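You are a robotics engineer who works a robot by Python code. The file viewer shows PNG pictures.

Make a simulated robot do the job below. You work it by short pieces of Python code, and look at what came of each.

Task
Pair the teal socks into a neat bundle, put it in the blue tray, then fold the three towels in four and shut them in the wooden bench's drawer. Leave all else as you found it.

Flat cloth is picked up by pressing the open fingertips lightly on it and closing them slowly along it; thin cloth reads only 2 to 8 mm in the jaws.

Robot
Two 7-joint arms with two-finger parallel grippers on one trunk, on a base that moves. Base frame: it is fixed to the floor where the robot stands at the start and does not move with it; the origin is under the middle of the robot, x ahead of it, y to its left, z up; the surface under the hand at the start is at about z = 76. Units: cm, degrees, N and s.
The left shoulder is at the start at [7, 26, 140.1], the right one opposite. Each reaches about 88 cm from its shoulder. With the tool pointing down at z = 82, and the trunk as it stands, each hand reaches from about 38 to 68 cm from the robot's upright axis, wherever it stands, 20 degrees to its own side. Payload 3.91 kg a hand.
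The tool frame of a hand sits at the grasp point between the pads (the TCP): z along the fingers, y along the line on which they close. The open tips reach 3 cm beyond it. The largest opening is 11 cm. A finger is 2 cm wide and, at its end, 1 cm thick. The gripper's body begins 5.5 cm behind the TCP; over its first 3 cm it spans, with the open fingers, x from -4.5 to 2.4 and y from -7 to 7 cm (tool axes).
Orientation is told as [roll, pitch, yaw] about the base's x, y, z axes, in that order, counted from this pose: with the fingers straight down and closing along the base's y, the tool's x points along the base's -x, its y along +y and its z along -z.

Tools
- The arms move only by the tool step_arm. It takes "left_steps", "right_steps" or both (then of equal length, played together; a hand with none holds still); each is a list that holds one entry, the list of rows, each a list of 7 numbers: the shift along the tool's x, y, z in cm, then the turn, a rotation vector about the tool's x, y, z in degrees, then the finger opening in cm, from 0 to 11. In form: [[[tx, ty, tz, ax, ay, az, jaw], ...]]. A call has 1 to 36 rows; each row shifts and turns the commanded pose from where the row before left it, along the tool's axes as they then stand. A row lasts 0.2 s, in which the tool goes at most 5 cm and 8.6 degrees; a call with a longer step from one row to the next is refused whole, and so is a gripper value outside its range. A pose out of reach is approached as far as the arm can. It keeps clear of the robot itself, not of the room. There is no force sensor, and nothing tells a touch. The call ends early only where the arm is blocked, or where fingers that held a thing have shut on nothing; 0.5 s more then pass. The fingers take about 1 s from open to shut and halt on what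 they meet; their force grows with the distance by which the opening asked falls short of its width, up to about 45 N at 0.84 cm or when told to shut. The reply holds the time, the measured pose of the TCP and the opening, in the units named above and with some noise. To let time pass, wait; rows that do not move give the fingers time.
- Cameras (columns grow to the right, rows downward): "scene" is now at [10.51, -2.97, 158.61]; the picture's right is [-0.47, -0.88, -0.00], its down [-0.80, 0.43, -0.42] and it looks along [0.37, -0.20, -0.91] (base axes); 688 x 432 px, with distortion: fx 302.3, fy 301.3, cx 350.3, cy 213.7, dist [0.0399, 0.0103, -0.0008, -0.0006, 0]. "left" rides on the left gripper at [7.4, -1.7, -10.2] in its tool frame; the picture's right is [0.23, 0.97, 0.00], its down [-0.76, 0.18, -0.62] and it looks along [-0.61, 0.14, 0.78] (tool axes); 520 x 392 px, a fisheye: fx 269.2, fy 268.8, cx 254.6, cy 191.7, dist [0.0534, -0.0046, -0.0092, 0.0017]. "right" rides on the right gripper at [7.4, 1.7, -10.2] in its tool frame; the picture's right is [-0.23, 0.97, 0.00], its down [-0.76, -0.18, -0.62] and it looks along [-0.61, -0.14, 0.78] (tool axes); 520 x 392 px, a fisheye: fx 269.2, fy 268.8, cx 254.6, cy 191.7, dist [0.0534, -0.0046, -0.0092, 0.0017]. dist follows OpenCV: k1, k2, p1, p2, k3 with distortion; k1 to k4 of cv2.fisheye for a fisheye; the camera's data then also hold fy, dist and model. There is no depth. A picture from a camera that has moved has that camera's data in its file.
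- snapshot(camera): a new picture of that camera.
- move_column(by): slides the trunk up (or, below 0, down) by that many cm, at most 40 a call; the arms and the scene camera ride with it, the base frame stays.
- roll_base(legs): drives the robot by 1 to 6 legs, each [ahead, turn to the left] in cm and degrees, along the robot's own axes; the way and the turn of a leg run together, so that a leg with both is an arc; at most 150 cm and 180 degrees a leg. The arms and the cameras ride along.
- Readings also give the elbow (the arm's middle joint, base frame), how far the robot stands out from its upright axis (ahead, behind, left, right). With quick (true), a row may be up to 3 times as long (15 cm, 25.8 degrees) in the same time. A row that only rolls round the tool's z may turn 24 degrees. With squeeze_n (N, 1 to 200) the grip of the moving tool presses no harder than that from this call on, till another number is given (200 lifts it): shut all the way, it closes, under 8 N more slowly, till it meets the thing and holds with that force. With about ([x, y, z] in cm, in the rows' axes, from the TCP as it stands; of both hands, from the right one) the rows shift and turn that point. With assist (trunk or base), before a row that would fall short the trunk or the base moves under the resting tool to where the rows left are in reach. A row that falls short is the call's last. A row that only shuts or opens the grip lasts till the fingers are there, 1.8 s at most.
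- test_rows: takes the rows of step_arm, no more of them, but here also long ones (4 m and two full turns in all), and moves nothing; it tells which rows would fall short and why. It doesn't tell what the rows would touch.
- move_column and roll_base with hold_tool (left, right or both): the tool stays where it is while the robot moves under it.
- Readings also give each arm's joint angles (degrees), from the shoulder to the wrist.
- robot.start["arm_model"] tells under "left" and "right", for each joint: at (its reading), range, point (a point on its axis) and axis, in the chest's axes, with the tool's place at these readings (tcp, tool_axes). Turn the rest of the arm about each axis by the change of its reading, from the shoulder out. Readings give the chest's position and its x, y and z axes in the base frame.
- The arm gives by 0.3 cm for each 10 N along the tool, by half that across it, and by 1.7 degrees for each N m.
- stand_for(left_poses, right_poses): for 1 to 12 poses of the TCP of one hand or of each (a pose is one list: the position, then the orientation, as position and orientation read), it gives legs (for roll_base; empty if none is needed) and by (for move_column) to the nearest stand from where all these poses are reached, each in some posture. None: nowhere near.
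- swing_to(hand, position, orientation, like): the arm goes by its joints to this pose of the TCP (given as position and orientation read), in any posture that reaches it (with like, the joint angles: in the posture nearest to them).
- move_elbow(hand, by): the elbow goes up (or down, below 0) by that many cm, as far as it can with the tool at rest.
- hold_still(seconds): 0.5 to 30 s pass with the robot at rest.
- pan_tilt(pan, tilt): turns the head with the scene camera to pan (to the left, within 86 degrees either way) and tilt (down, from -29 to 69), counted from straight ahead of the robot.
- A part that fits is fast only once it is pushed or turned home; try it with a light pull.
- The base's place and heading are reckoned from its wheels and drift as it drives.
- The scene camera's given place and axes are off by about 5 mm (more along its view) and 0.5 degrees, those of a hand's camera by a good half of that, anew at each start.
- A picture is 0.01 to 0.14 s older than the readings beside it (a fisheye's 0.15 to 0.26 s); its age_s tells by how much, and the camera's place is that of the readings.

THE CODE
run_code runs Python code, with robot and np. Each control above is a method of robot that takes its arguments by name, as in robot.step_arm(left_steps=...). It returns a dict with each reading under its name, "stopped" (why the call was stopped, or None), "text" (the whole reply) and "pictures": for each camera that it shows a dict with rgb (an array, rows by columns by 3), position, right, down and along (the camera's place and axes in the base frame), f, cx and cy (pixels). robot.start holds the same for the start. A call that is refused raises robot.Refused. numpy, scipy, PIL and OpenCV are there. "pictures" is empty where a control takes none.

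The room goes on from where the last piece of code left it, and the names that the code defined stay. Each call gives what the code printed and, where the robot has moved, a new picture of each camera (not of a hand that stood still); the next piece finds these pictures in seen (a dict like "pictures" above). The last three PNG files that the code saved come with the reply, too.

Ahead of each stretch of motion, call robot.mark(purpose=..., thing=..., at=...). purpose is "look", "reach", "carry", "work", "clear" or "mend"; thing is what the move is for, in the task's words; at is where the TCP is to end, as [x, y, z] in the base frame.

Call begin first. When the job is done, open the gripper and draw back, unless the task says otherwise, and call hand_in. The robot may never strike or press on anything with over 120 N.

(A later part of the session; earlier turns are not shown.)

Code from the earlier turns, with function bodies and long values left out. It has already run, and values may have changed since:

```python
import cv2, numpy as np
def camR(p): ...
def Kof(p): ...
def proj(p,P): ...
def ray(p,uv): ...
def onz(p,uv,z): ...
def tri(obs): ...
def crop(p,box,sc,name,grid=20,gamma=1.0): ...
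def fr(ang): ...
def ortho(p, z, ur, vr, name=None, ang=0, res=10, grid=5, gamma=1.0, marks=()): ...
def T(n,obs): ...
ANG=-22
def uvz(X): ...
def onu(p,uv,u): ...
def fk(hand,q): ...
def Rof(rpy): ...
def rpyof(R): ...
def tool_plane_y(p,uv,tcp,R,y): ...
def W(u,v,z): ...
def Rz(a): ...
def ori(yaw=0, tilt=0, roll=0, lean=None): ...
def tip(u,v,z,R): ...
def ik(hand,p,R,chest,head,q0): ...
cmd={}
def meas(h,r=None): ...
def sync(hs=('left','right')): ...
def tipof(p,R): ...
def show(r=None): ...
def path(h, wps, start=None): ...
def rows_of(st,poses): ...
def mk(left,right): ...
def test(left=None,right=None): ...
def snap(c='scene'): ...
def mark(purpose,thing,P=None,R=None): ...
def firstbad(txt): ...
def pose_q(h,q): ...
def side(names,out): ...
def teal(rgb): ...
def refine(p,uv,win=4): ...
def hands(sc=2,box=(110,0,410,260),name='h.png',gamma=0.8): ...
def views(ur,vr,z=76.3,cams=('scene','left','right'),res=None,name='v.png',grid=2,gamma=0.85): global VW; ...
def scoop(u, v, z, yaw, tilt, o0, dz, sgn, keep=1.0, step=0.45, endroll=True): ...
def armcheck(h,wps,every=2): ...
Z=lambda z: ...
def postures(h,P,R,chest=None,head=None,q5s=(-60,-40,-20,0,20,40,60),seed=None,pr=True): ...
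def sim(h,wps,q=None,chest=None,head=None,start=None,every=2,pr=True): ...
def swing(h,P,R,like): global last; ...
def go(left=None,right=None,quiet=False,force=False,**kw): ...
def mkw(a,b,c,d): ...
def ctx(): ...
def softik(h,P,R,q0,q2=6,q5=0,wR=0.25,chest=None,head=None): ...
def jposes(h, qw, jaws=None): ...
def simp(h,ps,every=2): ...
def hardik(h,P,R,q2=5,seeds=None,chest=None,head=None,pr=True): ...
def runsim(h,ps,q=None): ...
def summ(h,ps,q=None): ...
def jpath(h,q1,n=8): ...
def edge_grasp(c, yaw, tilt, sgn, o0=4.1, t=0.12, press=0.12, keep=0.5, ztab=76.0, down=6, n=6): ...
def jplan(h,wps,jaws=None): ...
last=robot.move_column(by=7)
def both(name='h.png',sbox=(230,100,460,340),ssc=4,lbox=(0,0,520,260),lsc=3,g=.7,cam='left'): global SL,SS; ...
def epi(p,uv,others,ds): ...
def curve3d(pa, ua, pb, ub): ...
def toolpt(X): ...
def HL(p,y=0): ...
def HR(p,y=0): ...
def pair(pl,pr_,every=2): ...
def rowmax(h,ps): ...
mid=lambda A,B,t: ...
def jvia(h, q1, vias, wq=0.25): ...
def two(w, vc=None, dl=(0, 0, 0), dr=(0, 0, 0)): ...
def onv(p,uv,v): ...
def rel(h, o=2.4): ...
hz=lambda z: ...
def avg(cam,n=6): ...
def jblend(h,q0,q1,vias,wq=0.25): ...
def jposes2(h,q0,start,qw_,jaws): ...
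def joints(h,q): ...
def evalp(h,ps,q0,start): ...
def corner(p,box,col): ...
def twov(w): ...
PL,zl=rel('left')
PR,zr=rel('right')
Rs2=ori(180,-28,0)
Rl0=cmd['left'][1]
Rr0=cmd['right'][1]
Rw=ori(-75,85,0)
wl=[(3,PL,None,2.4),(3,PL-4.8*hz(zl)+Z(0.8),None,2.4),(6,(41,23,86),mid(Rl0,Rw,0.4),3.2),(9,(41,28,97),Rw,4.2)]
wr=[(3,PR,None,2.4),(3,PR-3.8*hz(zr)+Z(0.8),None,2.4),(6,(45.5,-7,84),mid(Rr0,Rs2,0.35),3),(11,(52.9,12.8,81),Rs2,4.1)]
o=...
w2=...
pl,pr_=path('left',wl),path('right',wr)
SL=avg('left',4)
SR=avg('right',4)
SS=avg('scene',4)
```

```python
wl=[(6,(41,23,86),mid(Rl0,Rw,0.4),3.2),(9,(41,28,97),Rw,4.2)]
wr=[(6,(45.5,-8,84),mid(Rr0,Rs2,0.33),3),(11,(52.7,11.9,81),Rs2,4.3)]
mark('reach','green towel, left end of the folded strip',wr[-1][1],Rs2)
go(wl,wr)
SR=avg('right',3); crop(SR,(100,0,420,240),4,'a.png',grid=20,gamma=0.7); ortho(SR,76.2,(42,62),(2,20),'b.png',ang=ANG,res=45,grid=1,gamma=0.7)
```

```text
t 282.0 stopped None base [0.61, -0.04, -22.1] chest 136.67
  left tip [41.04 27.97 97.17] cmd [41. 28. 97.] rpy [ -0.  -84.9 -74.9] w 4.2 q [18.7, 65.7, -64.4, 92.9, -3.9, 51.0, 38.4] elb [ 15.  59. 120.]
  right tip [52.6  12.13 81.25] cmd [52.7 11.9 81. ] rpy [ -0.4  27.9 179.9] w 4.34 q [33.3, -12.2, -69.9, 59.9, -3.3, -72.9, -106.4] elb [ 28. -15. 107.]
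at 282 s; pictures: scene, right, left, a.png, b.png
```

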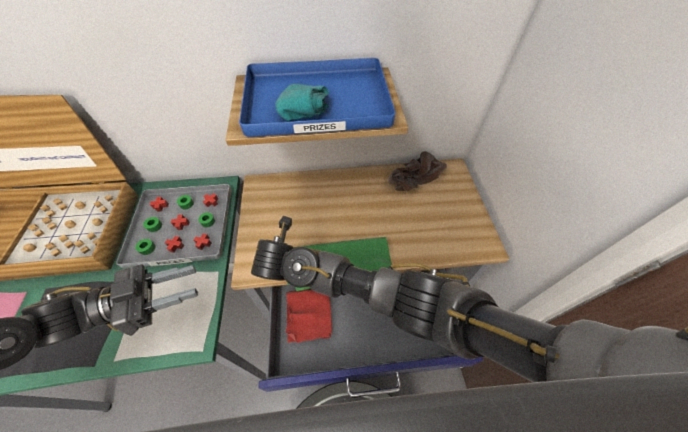

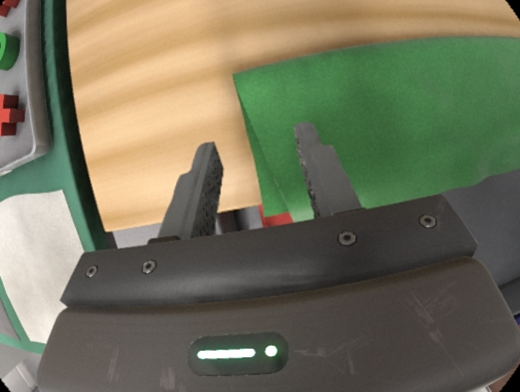

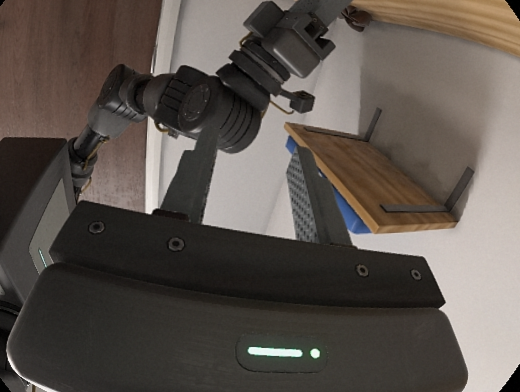

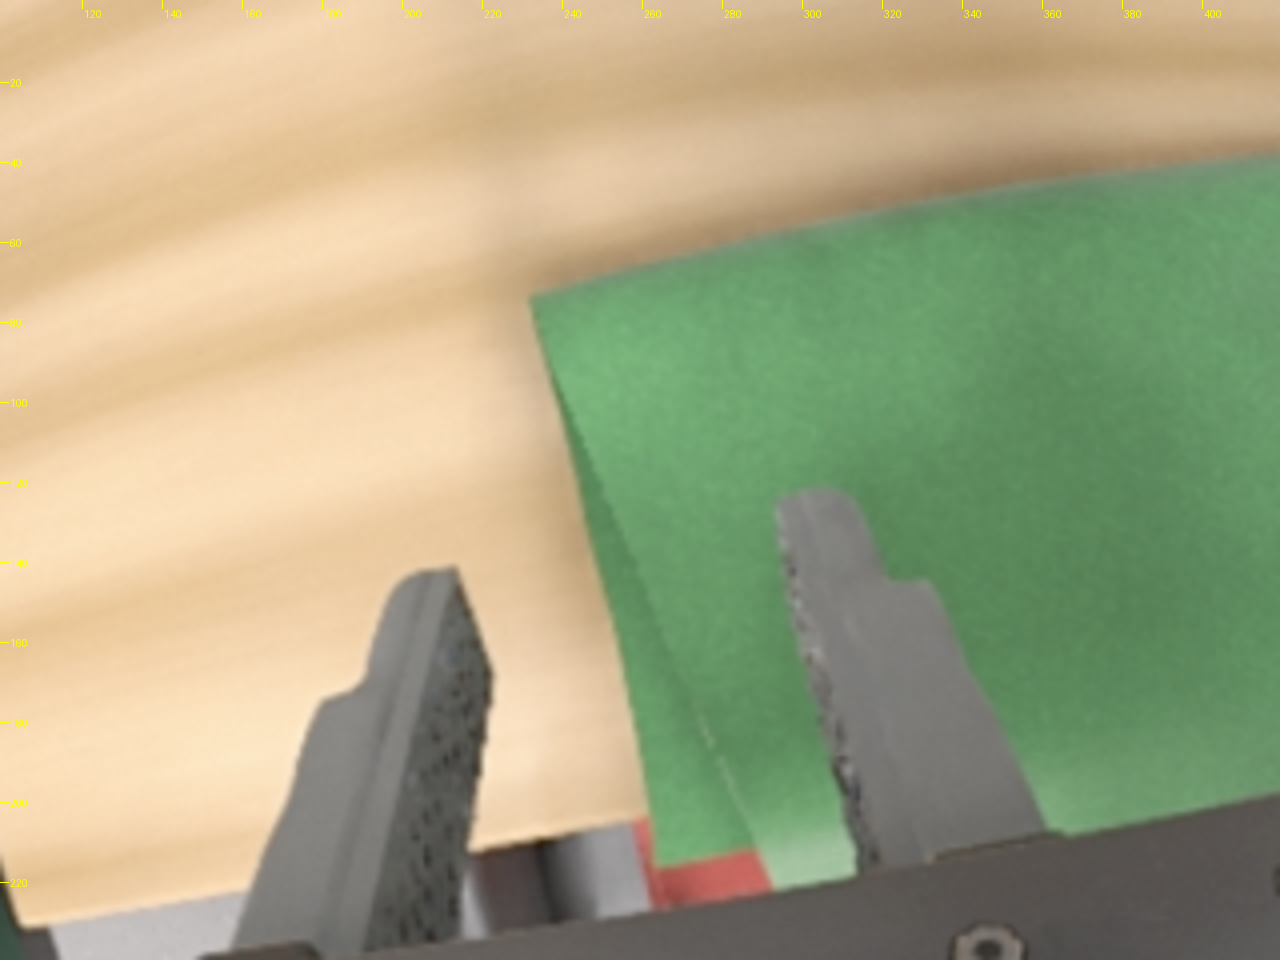

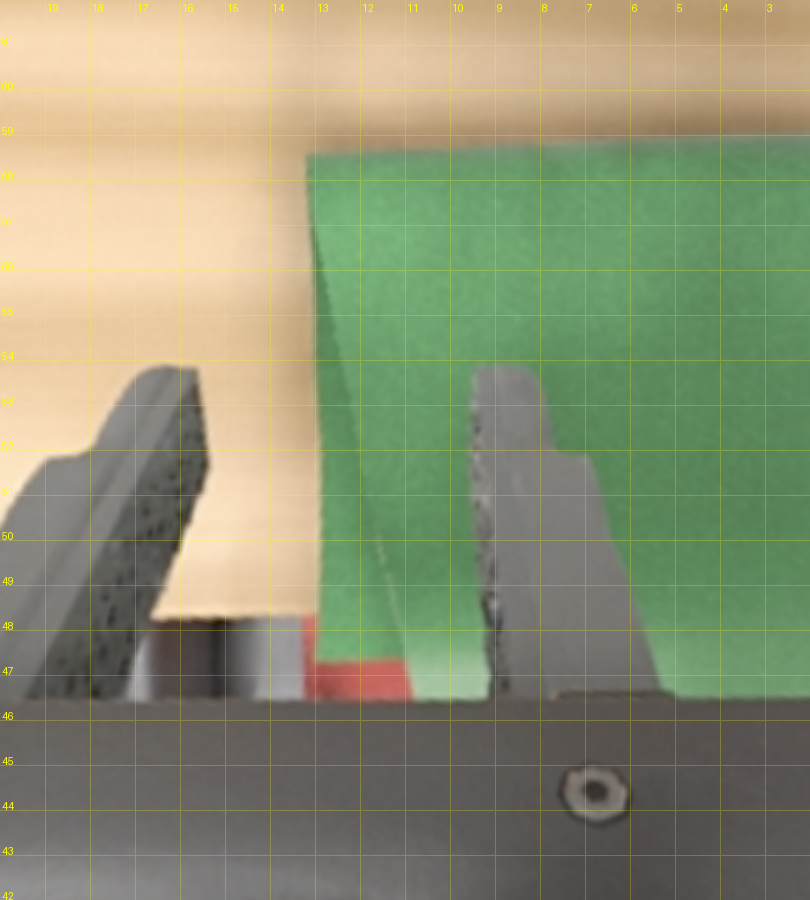

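```python
d,c=edge_grasp((52.9,11.45),180,-28,-1,o0=4.3,t=0.14,press=0.27,keep=0.55,down=5,n=8)
print([(n,None if P is None else np.round(P,2).tolist(),j) for n,P,R,j in d+c], uvz(d[0][2][:,1]).round(3))
mark('reach','green towel, left end of the folded strip',d[0][1],d[0][2])
go(right=d+c); SR=snap('right'); SS=snap('scene')
crop(SR,(140,50,380,230),5,'a.png',grid=20,gamma=0.7)
print(uvz(onz(SS,[(388,238),(390,265)],76.5)).round(1)); crop(SS,(340,225,410,290),10,'b.png',grid=10,gamma=0.8)
```

```text
[(5, [52.9, 11.45, 76.29], 4.3), (4, [52.9, 11.02, 76.3], 2.75), (4, [52.9, 10.6, 76.31], 1.2), (2, [52.9, 10.38, 76.31], 0.0), (1, None, 0.0)] [-0.01 -1.    0.03]
Traceback (most recent call last):
  File "code145", line 4, in <module>
    go(right=d+c); SR=snap('right'); SS=snap('scene')
    ~~^^^^^^^^^^^
  File "code44", line 8, in go
    if 'short' in t and not force: raise RuntimeError(t)
                                   ^^^^^^^^^^^^^^^^^^^^^
RuntimeError: right hand would fall short: row 4 (row 4: the arm would meet the robot's body; short by 1.2 cm and 0.0 degrees; the last pose is in reach with the trunk moved by -5.0 cm; with assist the robot looks for a place from which the rows are in reach)
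at 282 s; pictures: scene
```

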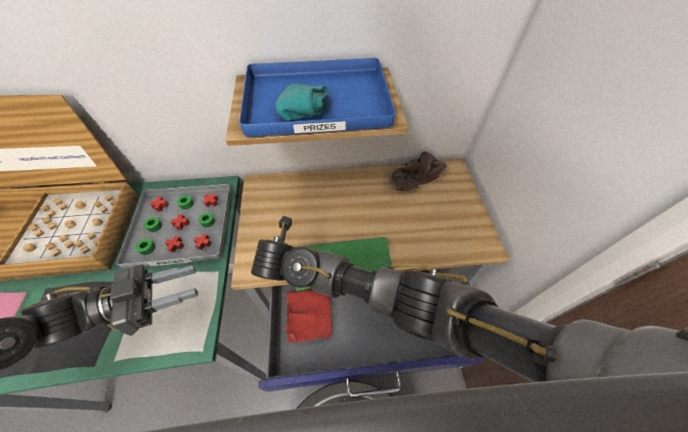

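```python
def column(by):
    global last
    ch0=np.array(last['chest position']); last=robot.move_column(by=by); dz=np.array(last['chest position'])-ch0
    for h in ('left','right'): cmd[h]=[cmd[h][0]+np.array([0,0,dz[2]]),cmd[h][1],cmd[h][2]]
    print(last['stopped']); show()
go(right=[(2,(52.9,11.45,80.9),d[0][2],4.3)],quiet=True) if False else None
column(-3.6); sync(); show()
d=[(3,)+d[0][1:]]; test(right=d+c)
```

```text
None
t 283.1 stopped None base [0.61, -0.04, -22.1] chest 133.04
  left tip [41.05 27.98 93.62] cmd [41.   28.   93.37] rpy [  0.3 -84.9 -75.3] w 4.2 q [19.7, 65.9, -65.9, 93.0, -2.7, 51.0, 39.1] elb [ 15.  59. 116.]
  right tip [52.6  12.04 77.67] cmd [52.7  11.9  77.37] rpy [ -0.4  27.9 179.9] w 4.34 q [33.8, -11.9, -70.2, 60.0, -5.5, -72.9, -103.9] elb [ 29. -15. 103.]
t 283.1 stopped None base [0.61, -0.04, -22.1] chest 133.04
  left tip [41.05 27.98 93.62] cmd [41.05 27.98 93.62] rpy [  0.3 -84.9 -75.3] w 4.2 q [19.7, 65.9, -65.9, 93.0, -2.7, 51.0, 39.1] elb [ 15.  59. 116.]
  right tip [52.6  12.04 77.67] cmd [52.6  12.04 77.67] rpy [ -0.4  27.9 179.9] w 4.34 q [33.8, -11.9, -70.2, 60.0, -5.5, -72.9, -103.9] elb [ 29. -15. 103.]
right_steps 14 max step 0.71 0.82
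every row is in reach
at 283 s; pictures: scene, right, left
```

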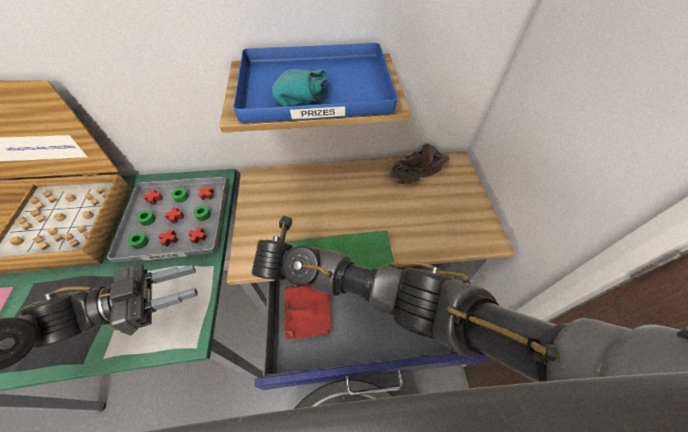

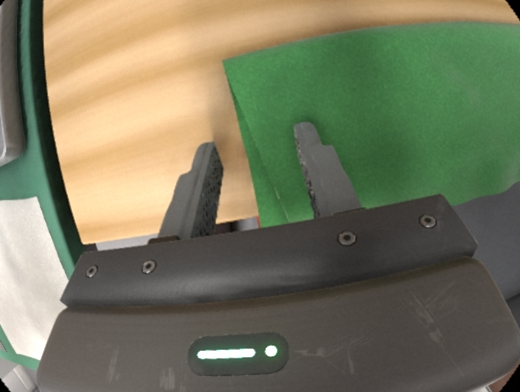

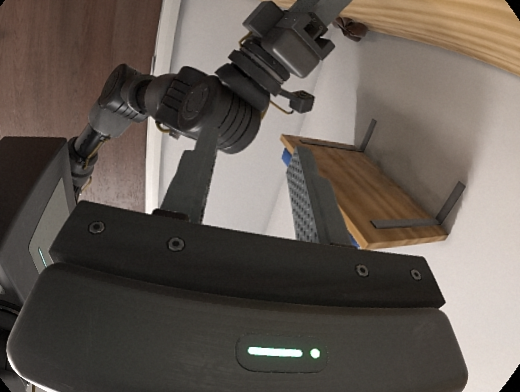

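```python
d,c=edge_grasp((52.8,11.65),180,-28,-1,o0=4.3,t=0.14,press=0.25,keep=0.55,down=3,n=8)
go(right=d); assert last['right_position'] is not None
zt=tipof(*meas('right'))[2]; print(zt)
go(right=c); SR=snap('right'); SS=snap('scene')
crop(SR,(140,50,380,230),5,'a.png',grid=20,gamma=0.7)
views((42,64),(-22,0),z=76.4,cams=('scene',),name='b.png')
```

```text
t 284.5 stopped None base [0.61, -0.04, -22.2] chest 133.0
  left tip [41.05 27.99 93.59] cmd [41.05 27.98 93.62] rpy [  0.3 -84.9 -75.2] w 4.2 q [19.7, 66.0, -65.9, 93.0, -2.7, 51.0, 39.1] elb [ 15.  59. 116.]
  right tip [52.79 11.8  76.55] cmd [52.8  11.65 76.31] rpy [   2.1   28.  -179.8] w 4.34 q [36.7, -13.4, -73.5, 54.8, -12.9, -71.6, -94.0] elb [ 30. -14. 105.]
76.55293620071268
t 287.0 stopped None base [0.61, -0.04, -22.1] chest 132.99
  left tip [41.03 28.02 93.59] cmd [41.05 27.98 93.62] rpy [  0.3 -84.9 -75.2] w 4.2 q [19.7, 66.0, -65.9, 93.0, -2.7, 51.0, 39.1] elb [ 15.  59. 116.]
  right tip [52.74 10.8  76.63] cmd [52.8  10.58 76.33] rpy [   3.5   28.3 -179.9] w 0.25 q [36.7, -12.4, -73.9, 56.3, -13.1, -73.5, -93.5] elb [ 30. -15. 104.]
at 287 s; pictures: scene, right, a.png, b.png
```

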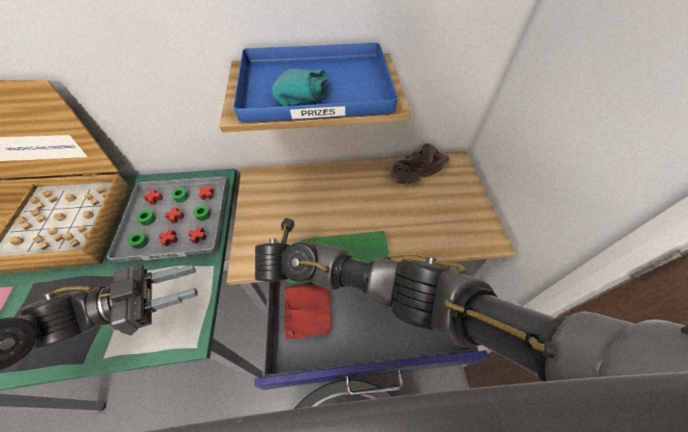

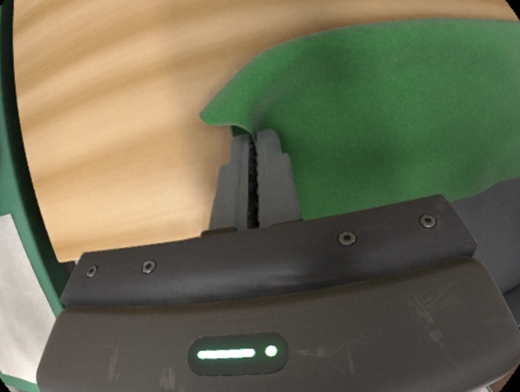

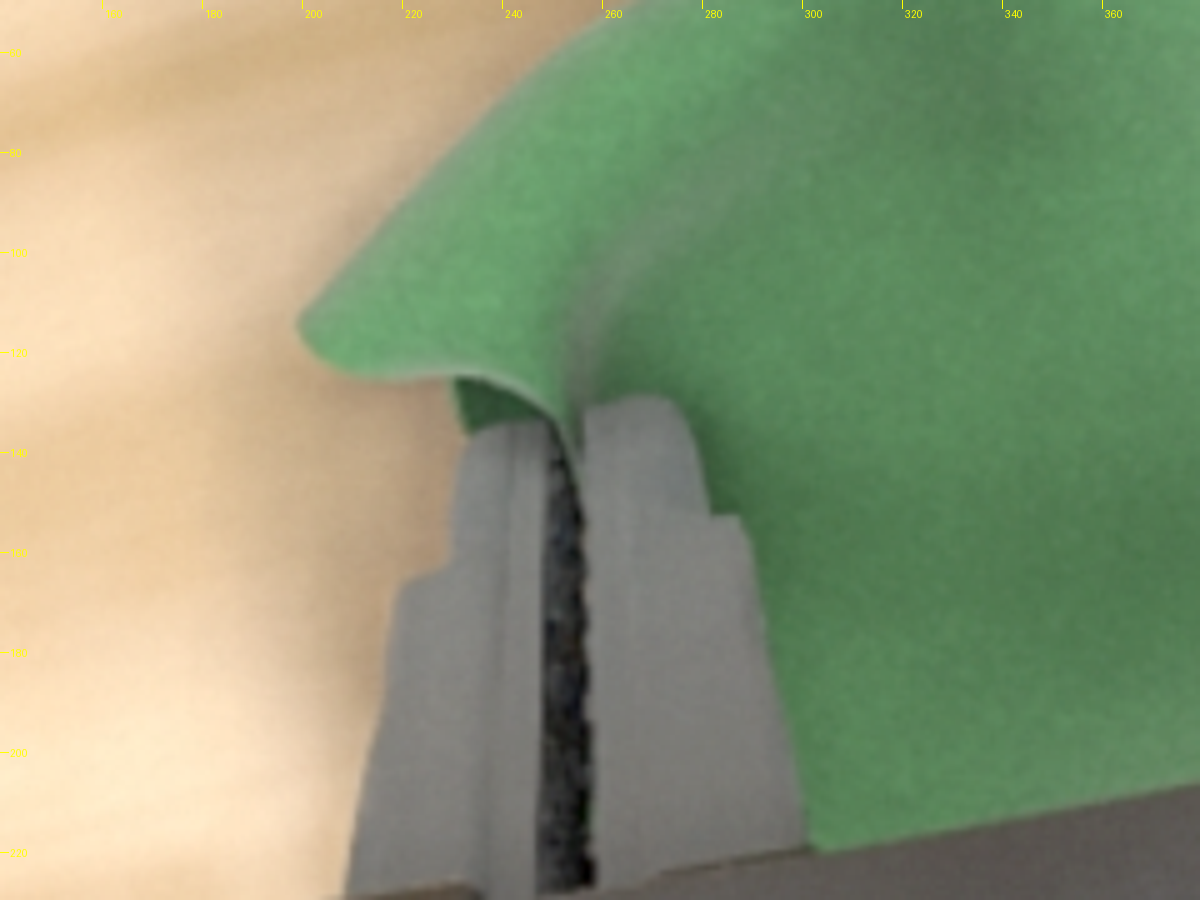

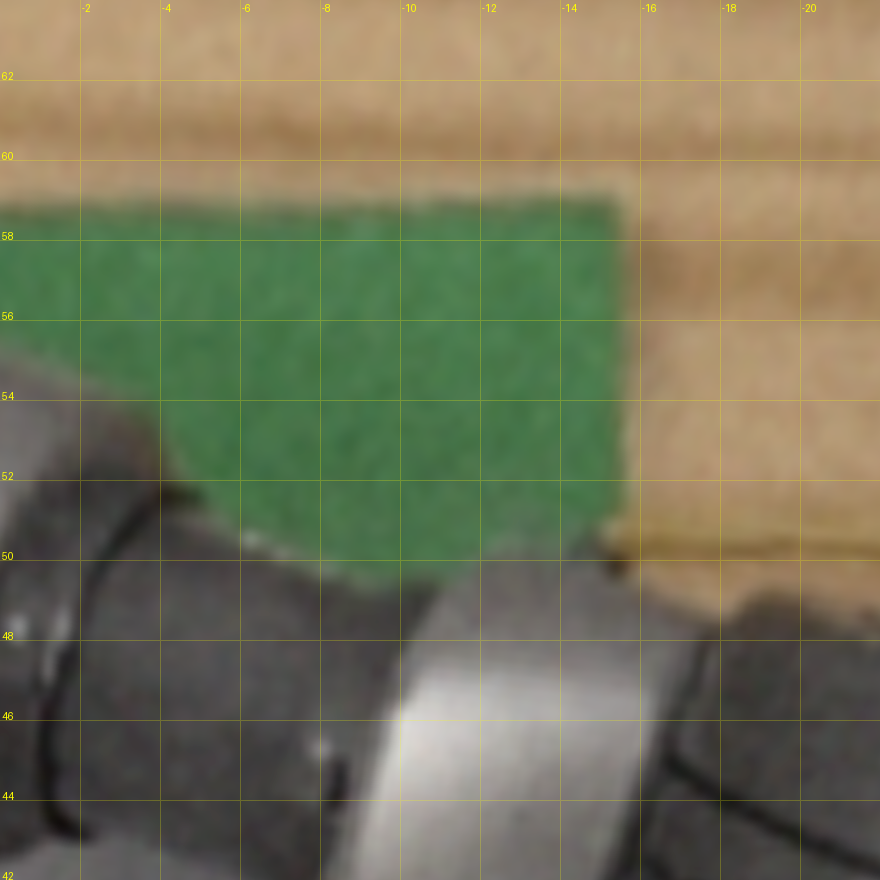

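```python
UF=52.8
L2=lambda a:ori(180,-28,0,lean=(0,a))
w2=[(5,(UF,7.3,81.3),L2(8),0),(6,(UF+0.2,-0.7,87),L2(22),0),(5,(UF+0.3,-8.5,83.6),L2(35),0),(5,(UF+0.3,-13.2,78.2),L2(42),0)]
pr_=path('right',w2); summ('right',pr_); test(right=w2)
mark('work','green towel, second fold',w2[-1][1],w2[-1][2])
go(right=pr_[:6]); SL=snap('left'); SR=snap('right')
crop(SR,(120,20,400,240),4,'a.png',grid=20,gamma=0.7); crop(SL,(220,0,440,110),6,'b.png',grid=20,gamma=0.7)
```

```text
right n 21 err 0.0 qend [   7.   11.   -4.   84.  -55.  -32. -108.] 
   qmin [   7.  -11.  -73.   58.  -57.  -75. -108.] qmax [ 36.  11.  -4. 100. -14. -32. -94.] maxdq 7.0 
   elb [ 15. -33.  96.] [ 30. -16. 104.] j6 [ 42. -26.  93.] [ 43.  11. 105.] tip [ 52.8 -13.2  76.7] [53.1 10.4 87. ]
right_steps 21 max step 1.99 2.72
every row is in reach
t 288.7 stopped None base [0.61, -0.04, -22.1] chest 132.99
  left tip [41.07 27.97 93.59] cmd [41.05 27.98 93.62] rpy [  0.1 -84.9 -75.1] w 4.2 q [19.7, 66.0, -65.9, 93.0, -2.7, 51.0, 39.1] elb [ 15.  59. 116.]
  right tip [52.83  6.31 82.46] cmd [52.81  6.3  82.4 ] rpy [-11.5  27.6 174.7] w 0.25 q [29.3, 0.7, -57.5, 84.0, -23.4, -75.0, -94.6] elb [ 28. -24. 101.]
at 289 s; pictures: scene, right, a.png, b.png
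```

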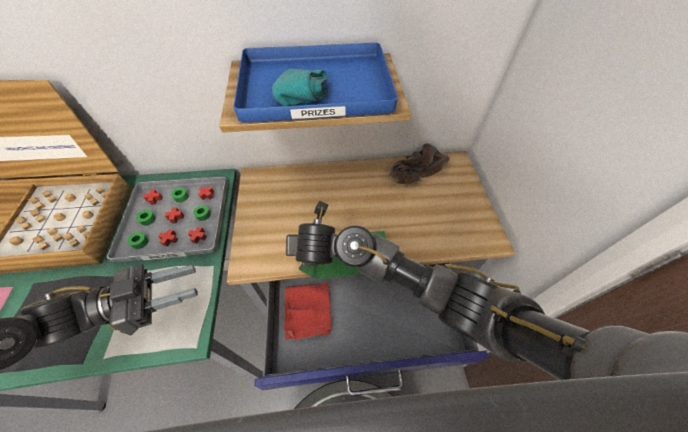

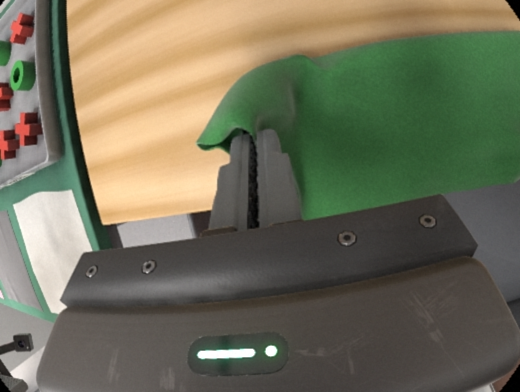

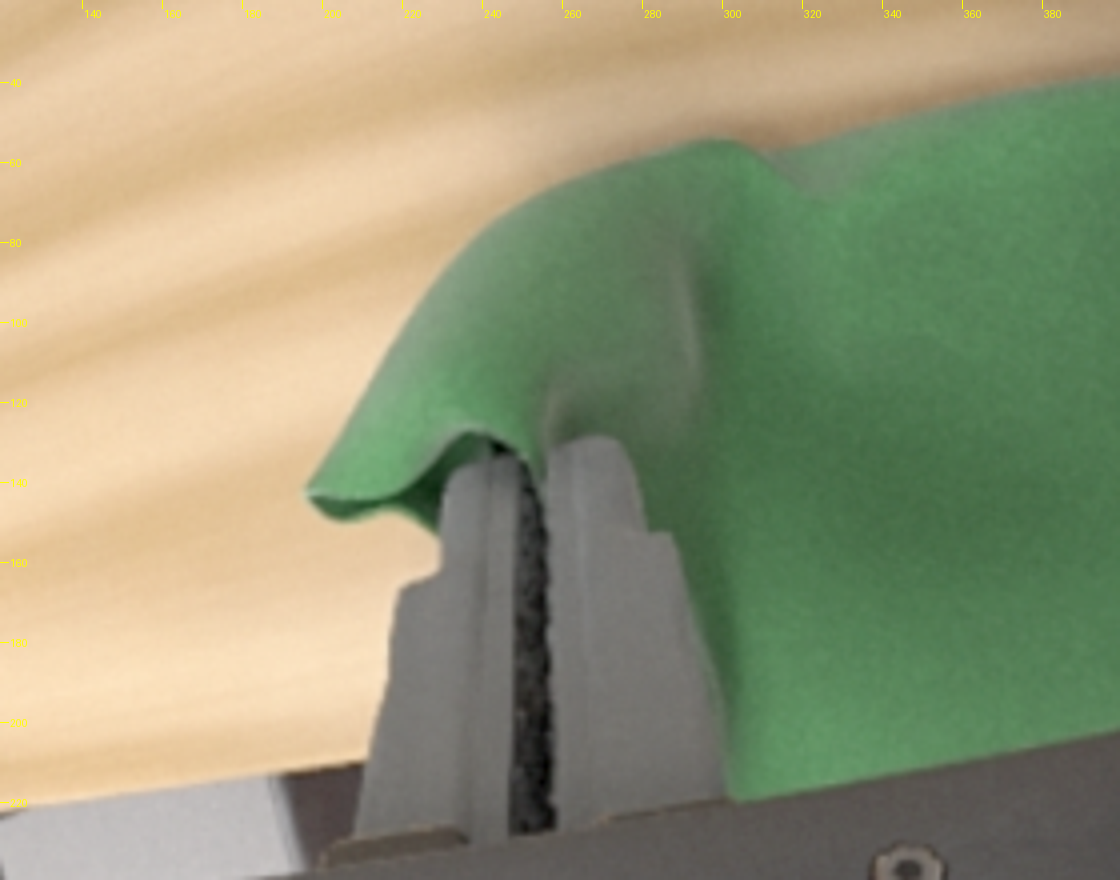

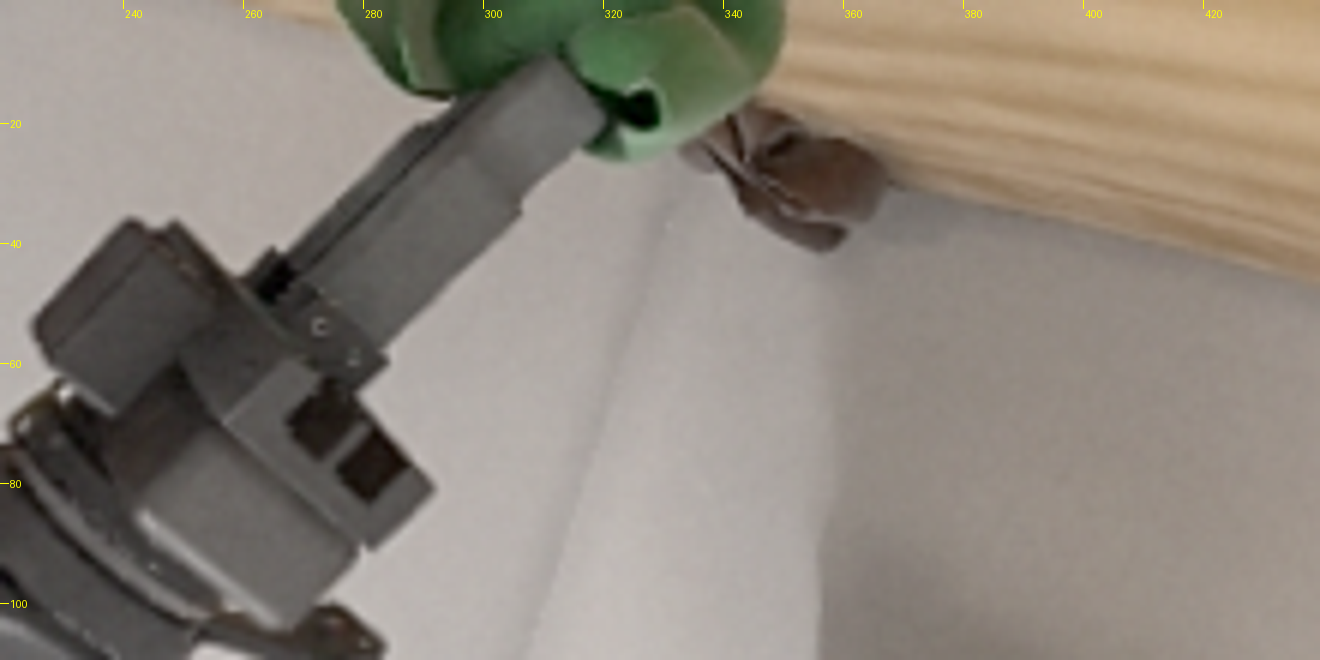

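```python
w2=[(5,(UF+0.2,-0.7,87),L2(22),0),(5,(UF+0.3,-8.3,83.6),L2(35),0),(5,(UF+0.3,-12.9,78.2),L2(42),0)]
go(right=w2); SR=snap('right'); SS=snap('scene')
crop(SR,(100,0,420,240),4,'a.png',grid=20,gamma=0.7); views((40,64),(-22,6),z=76.6,cams=('scene',),name='b.png')
```

```text
t 292.4 stopped None base [0.61, -0.04, -22.1] chest 133.06
  left tip [41.08 27.98 93.58] cmd [41.05 27.98 93.62] rpy [ -0.  -84.9 -75. ] w 4.2 q [19.7, 65.9, -65.9, 92.9, -2.7, 51.0, 39.0] elb [ 15.  59. 116.]
  right tip [ 53.08 -12.85  78.25] cmd [ 53.1 -12.9  78.2] rpy [-45.2  20.5 160.6] w 0.25 q [7.0, 9.1, -1.6, 84.3, -55.8, -34.6, -109.7] elb [ 15. -32.  96.]
at 293 s; pictures: scene, right, a.png, b.png
```

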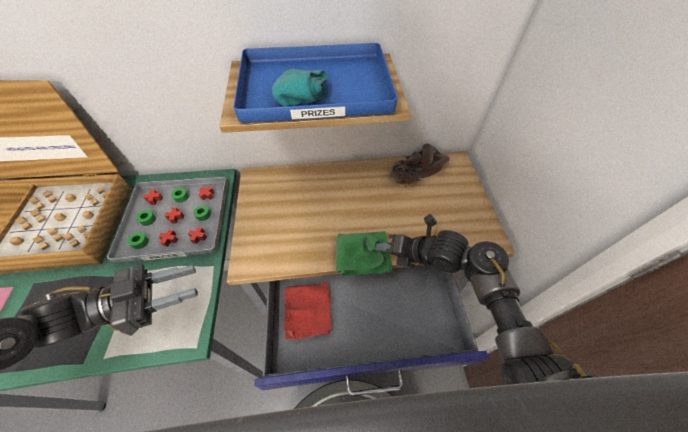

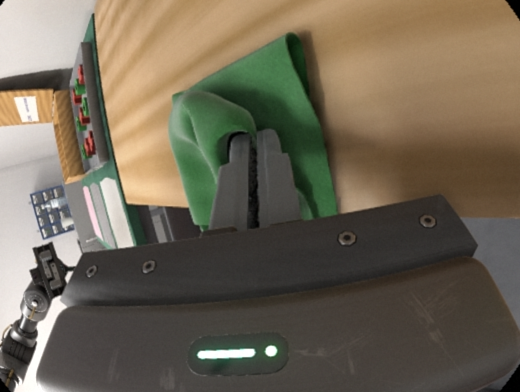

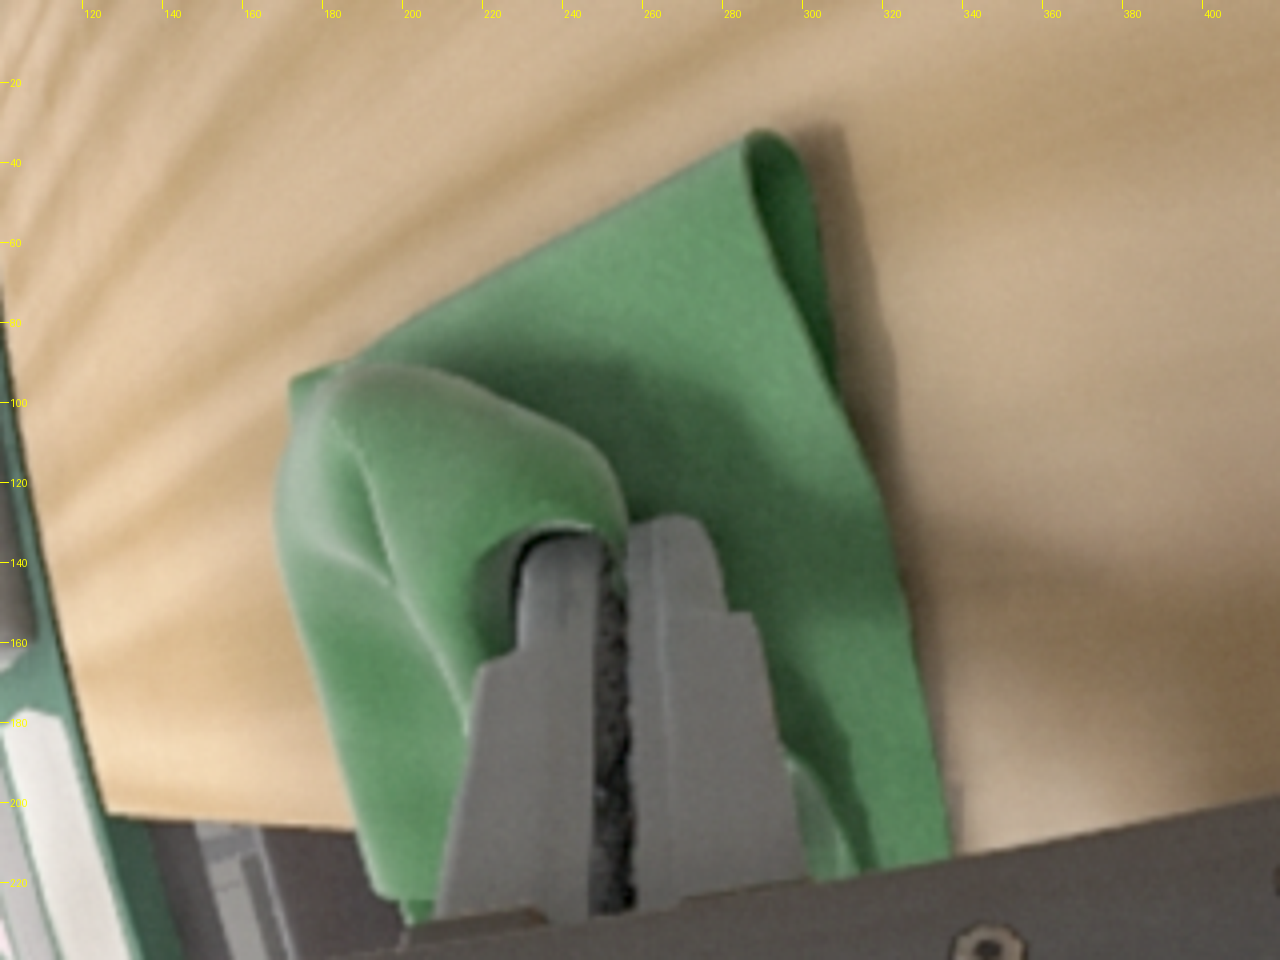

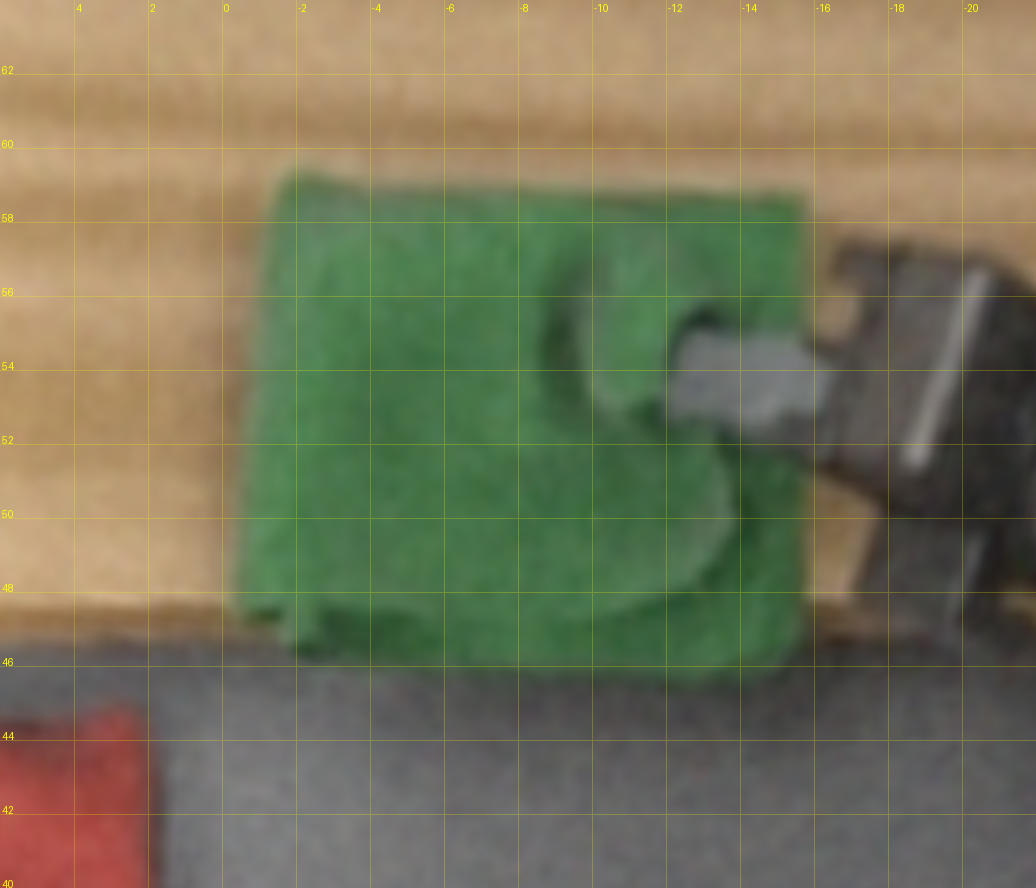

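```python
SS=avg('scene',8); SR=avg('right',4); SL=avg('left',3)
def cropc(p,box,sc,name,lo=None,hi=None,grid=10):
    a=p['rgb'][box[1]:box[3],box[0]:box[2]].astype(float); g=a[...,1]; lo=np.percentile(g,2) if lo is None else lo; hi=np.percentile(g,80) if hi is None else hi
    q=dict(p); b=p['rgb'].astype(float); q['rgb']=np.clip((b-lo*0.8)/(hi-lo*0.8)*230,0,255).astype(np.uint8); crop(q,box,sc,name,grid=grid)
cropc(SS,(328,222,402,285),16,'a.png',lo=50,hi=135); cropc(SR,(160,70,340,240),6,'b.png',lo=30,hi=150); crop(SL,(200,0,400,90),6,'c.png',grid=20,gamma=0.7)
```

```text
at 293 s; pictures: a.png, b.png, c.png
```

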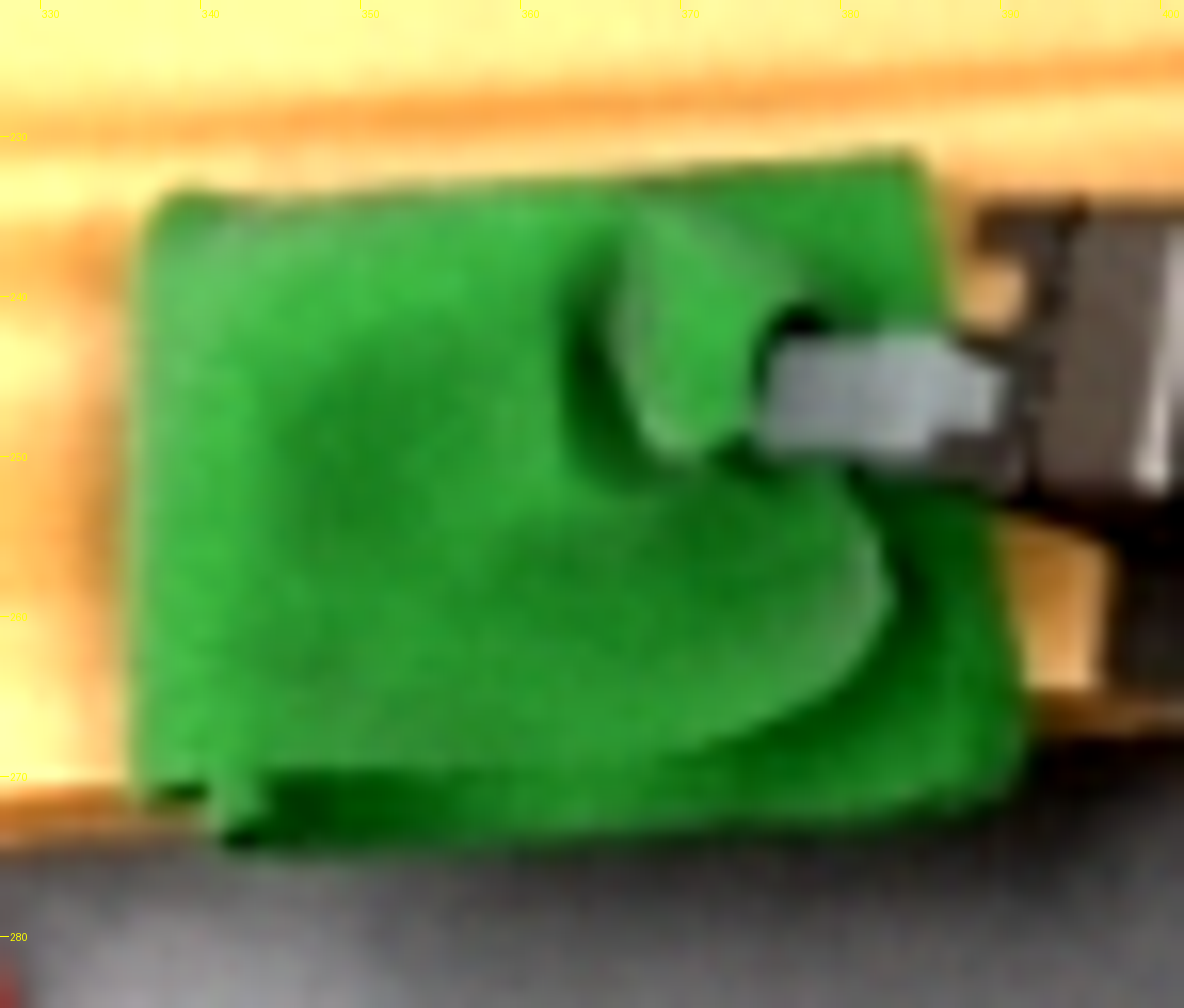

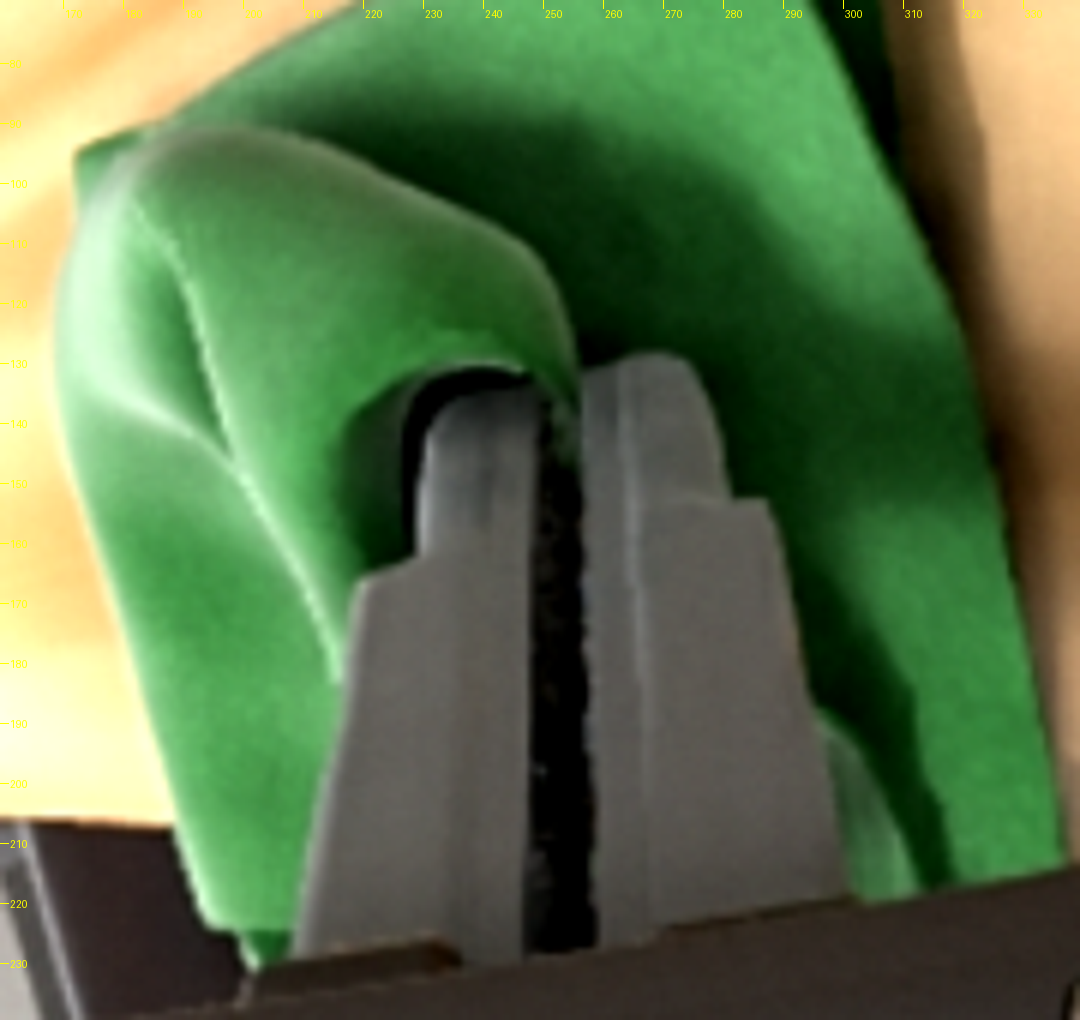

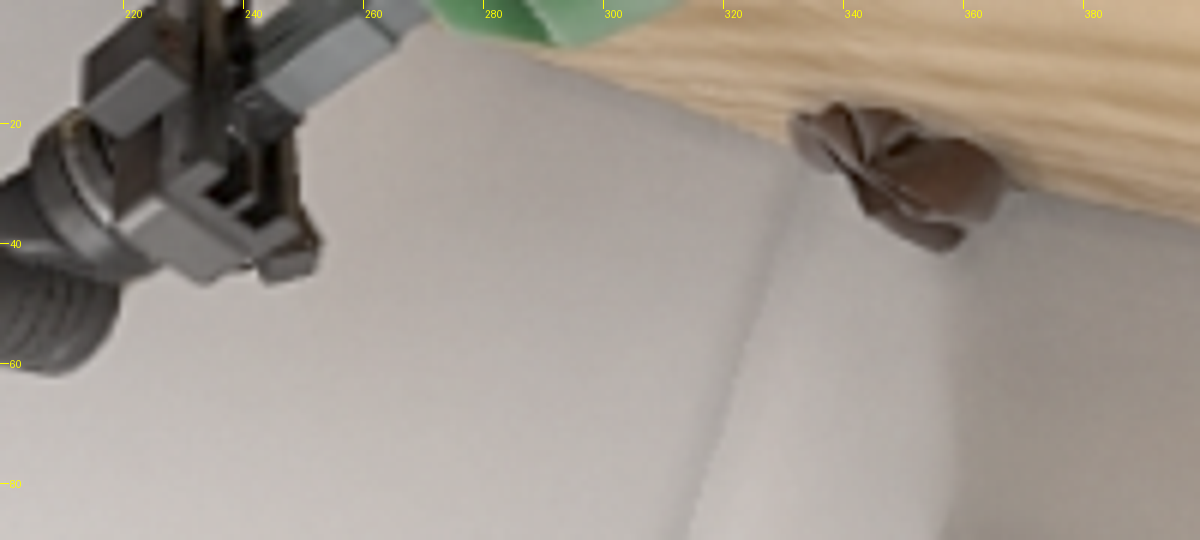

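```python
PR,zr=rel('right',4.4); print(PR,zr)
mark('clear','green towel, let go of the second fold',PR,cmd['right'][1])
go(right=[(6,PR+np.array([0,-0.2,-0.2]),None,4.4)]); SS=avg('scene',6); SR=avg('right',3)
cropc(SS,(328,222,402,285),14,'a.png',lo=50,hi=135); cropc(SR,(140,20,360,240),5,'b.png',lo=30,hi=160)
```

```text
[ 53.1  -11.38  79.57] [ 0.47  0.59 -0.66]
t 294.8 stopped None base [0.61, -0.04, -22.1] chest 133.06
  left tip [41.07 27.99 93.57] cmd [41.05 27.98 93.62] rpy [ -0.  -84.9 -75. ] w 4.2 q [19.7, 65.9, -65.9, 92.9, -2.7, 51.0, 39.0] elb [ 15.  59. 116.]
  right tip [ 53.14 -11.52  79.47] cmd [ 53.1  -11.58  79.37] rpy [-45.4  20.5 160.5] w 4.4 q [7.1, 8.2, -2.4, 86.7, -56.2, -36.5, -107.5] elb [ 15. -31.  96.]
at 295 s; pictures: scene, right, a.png, b.png
```

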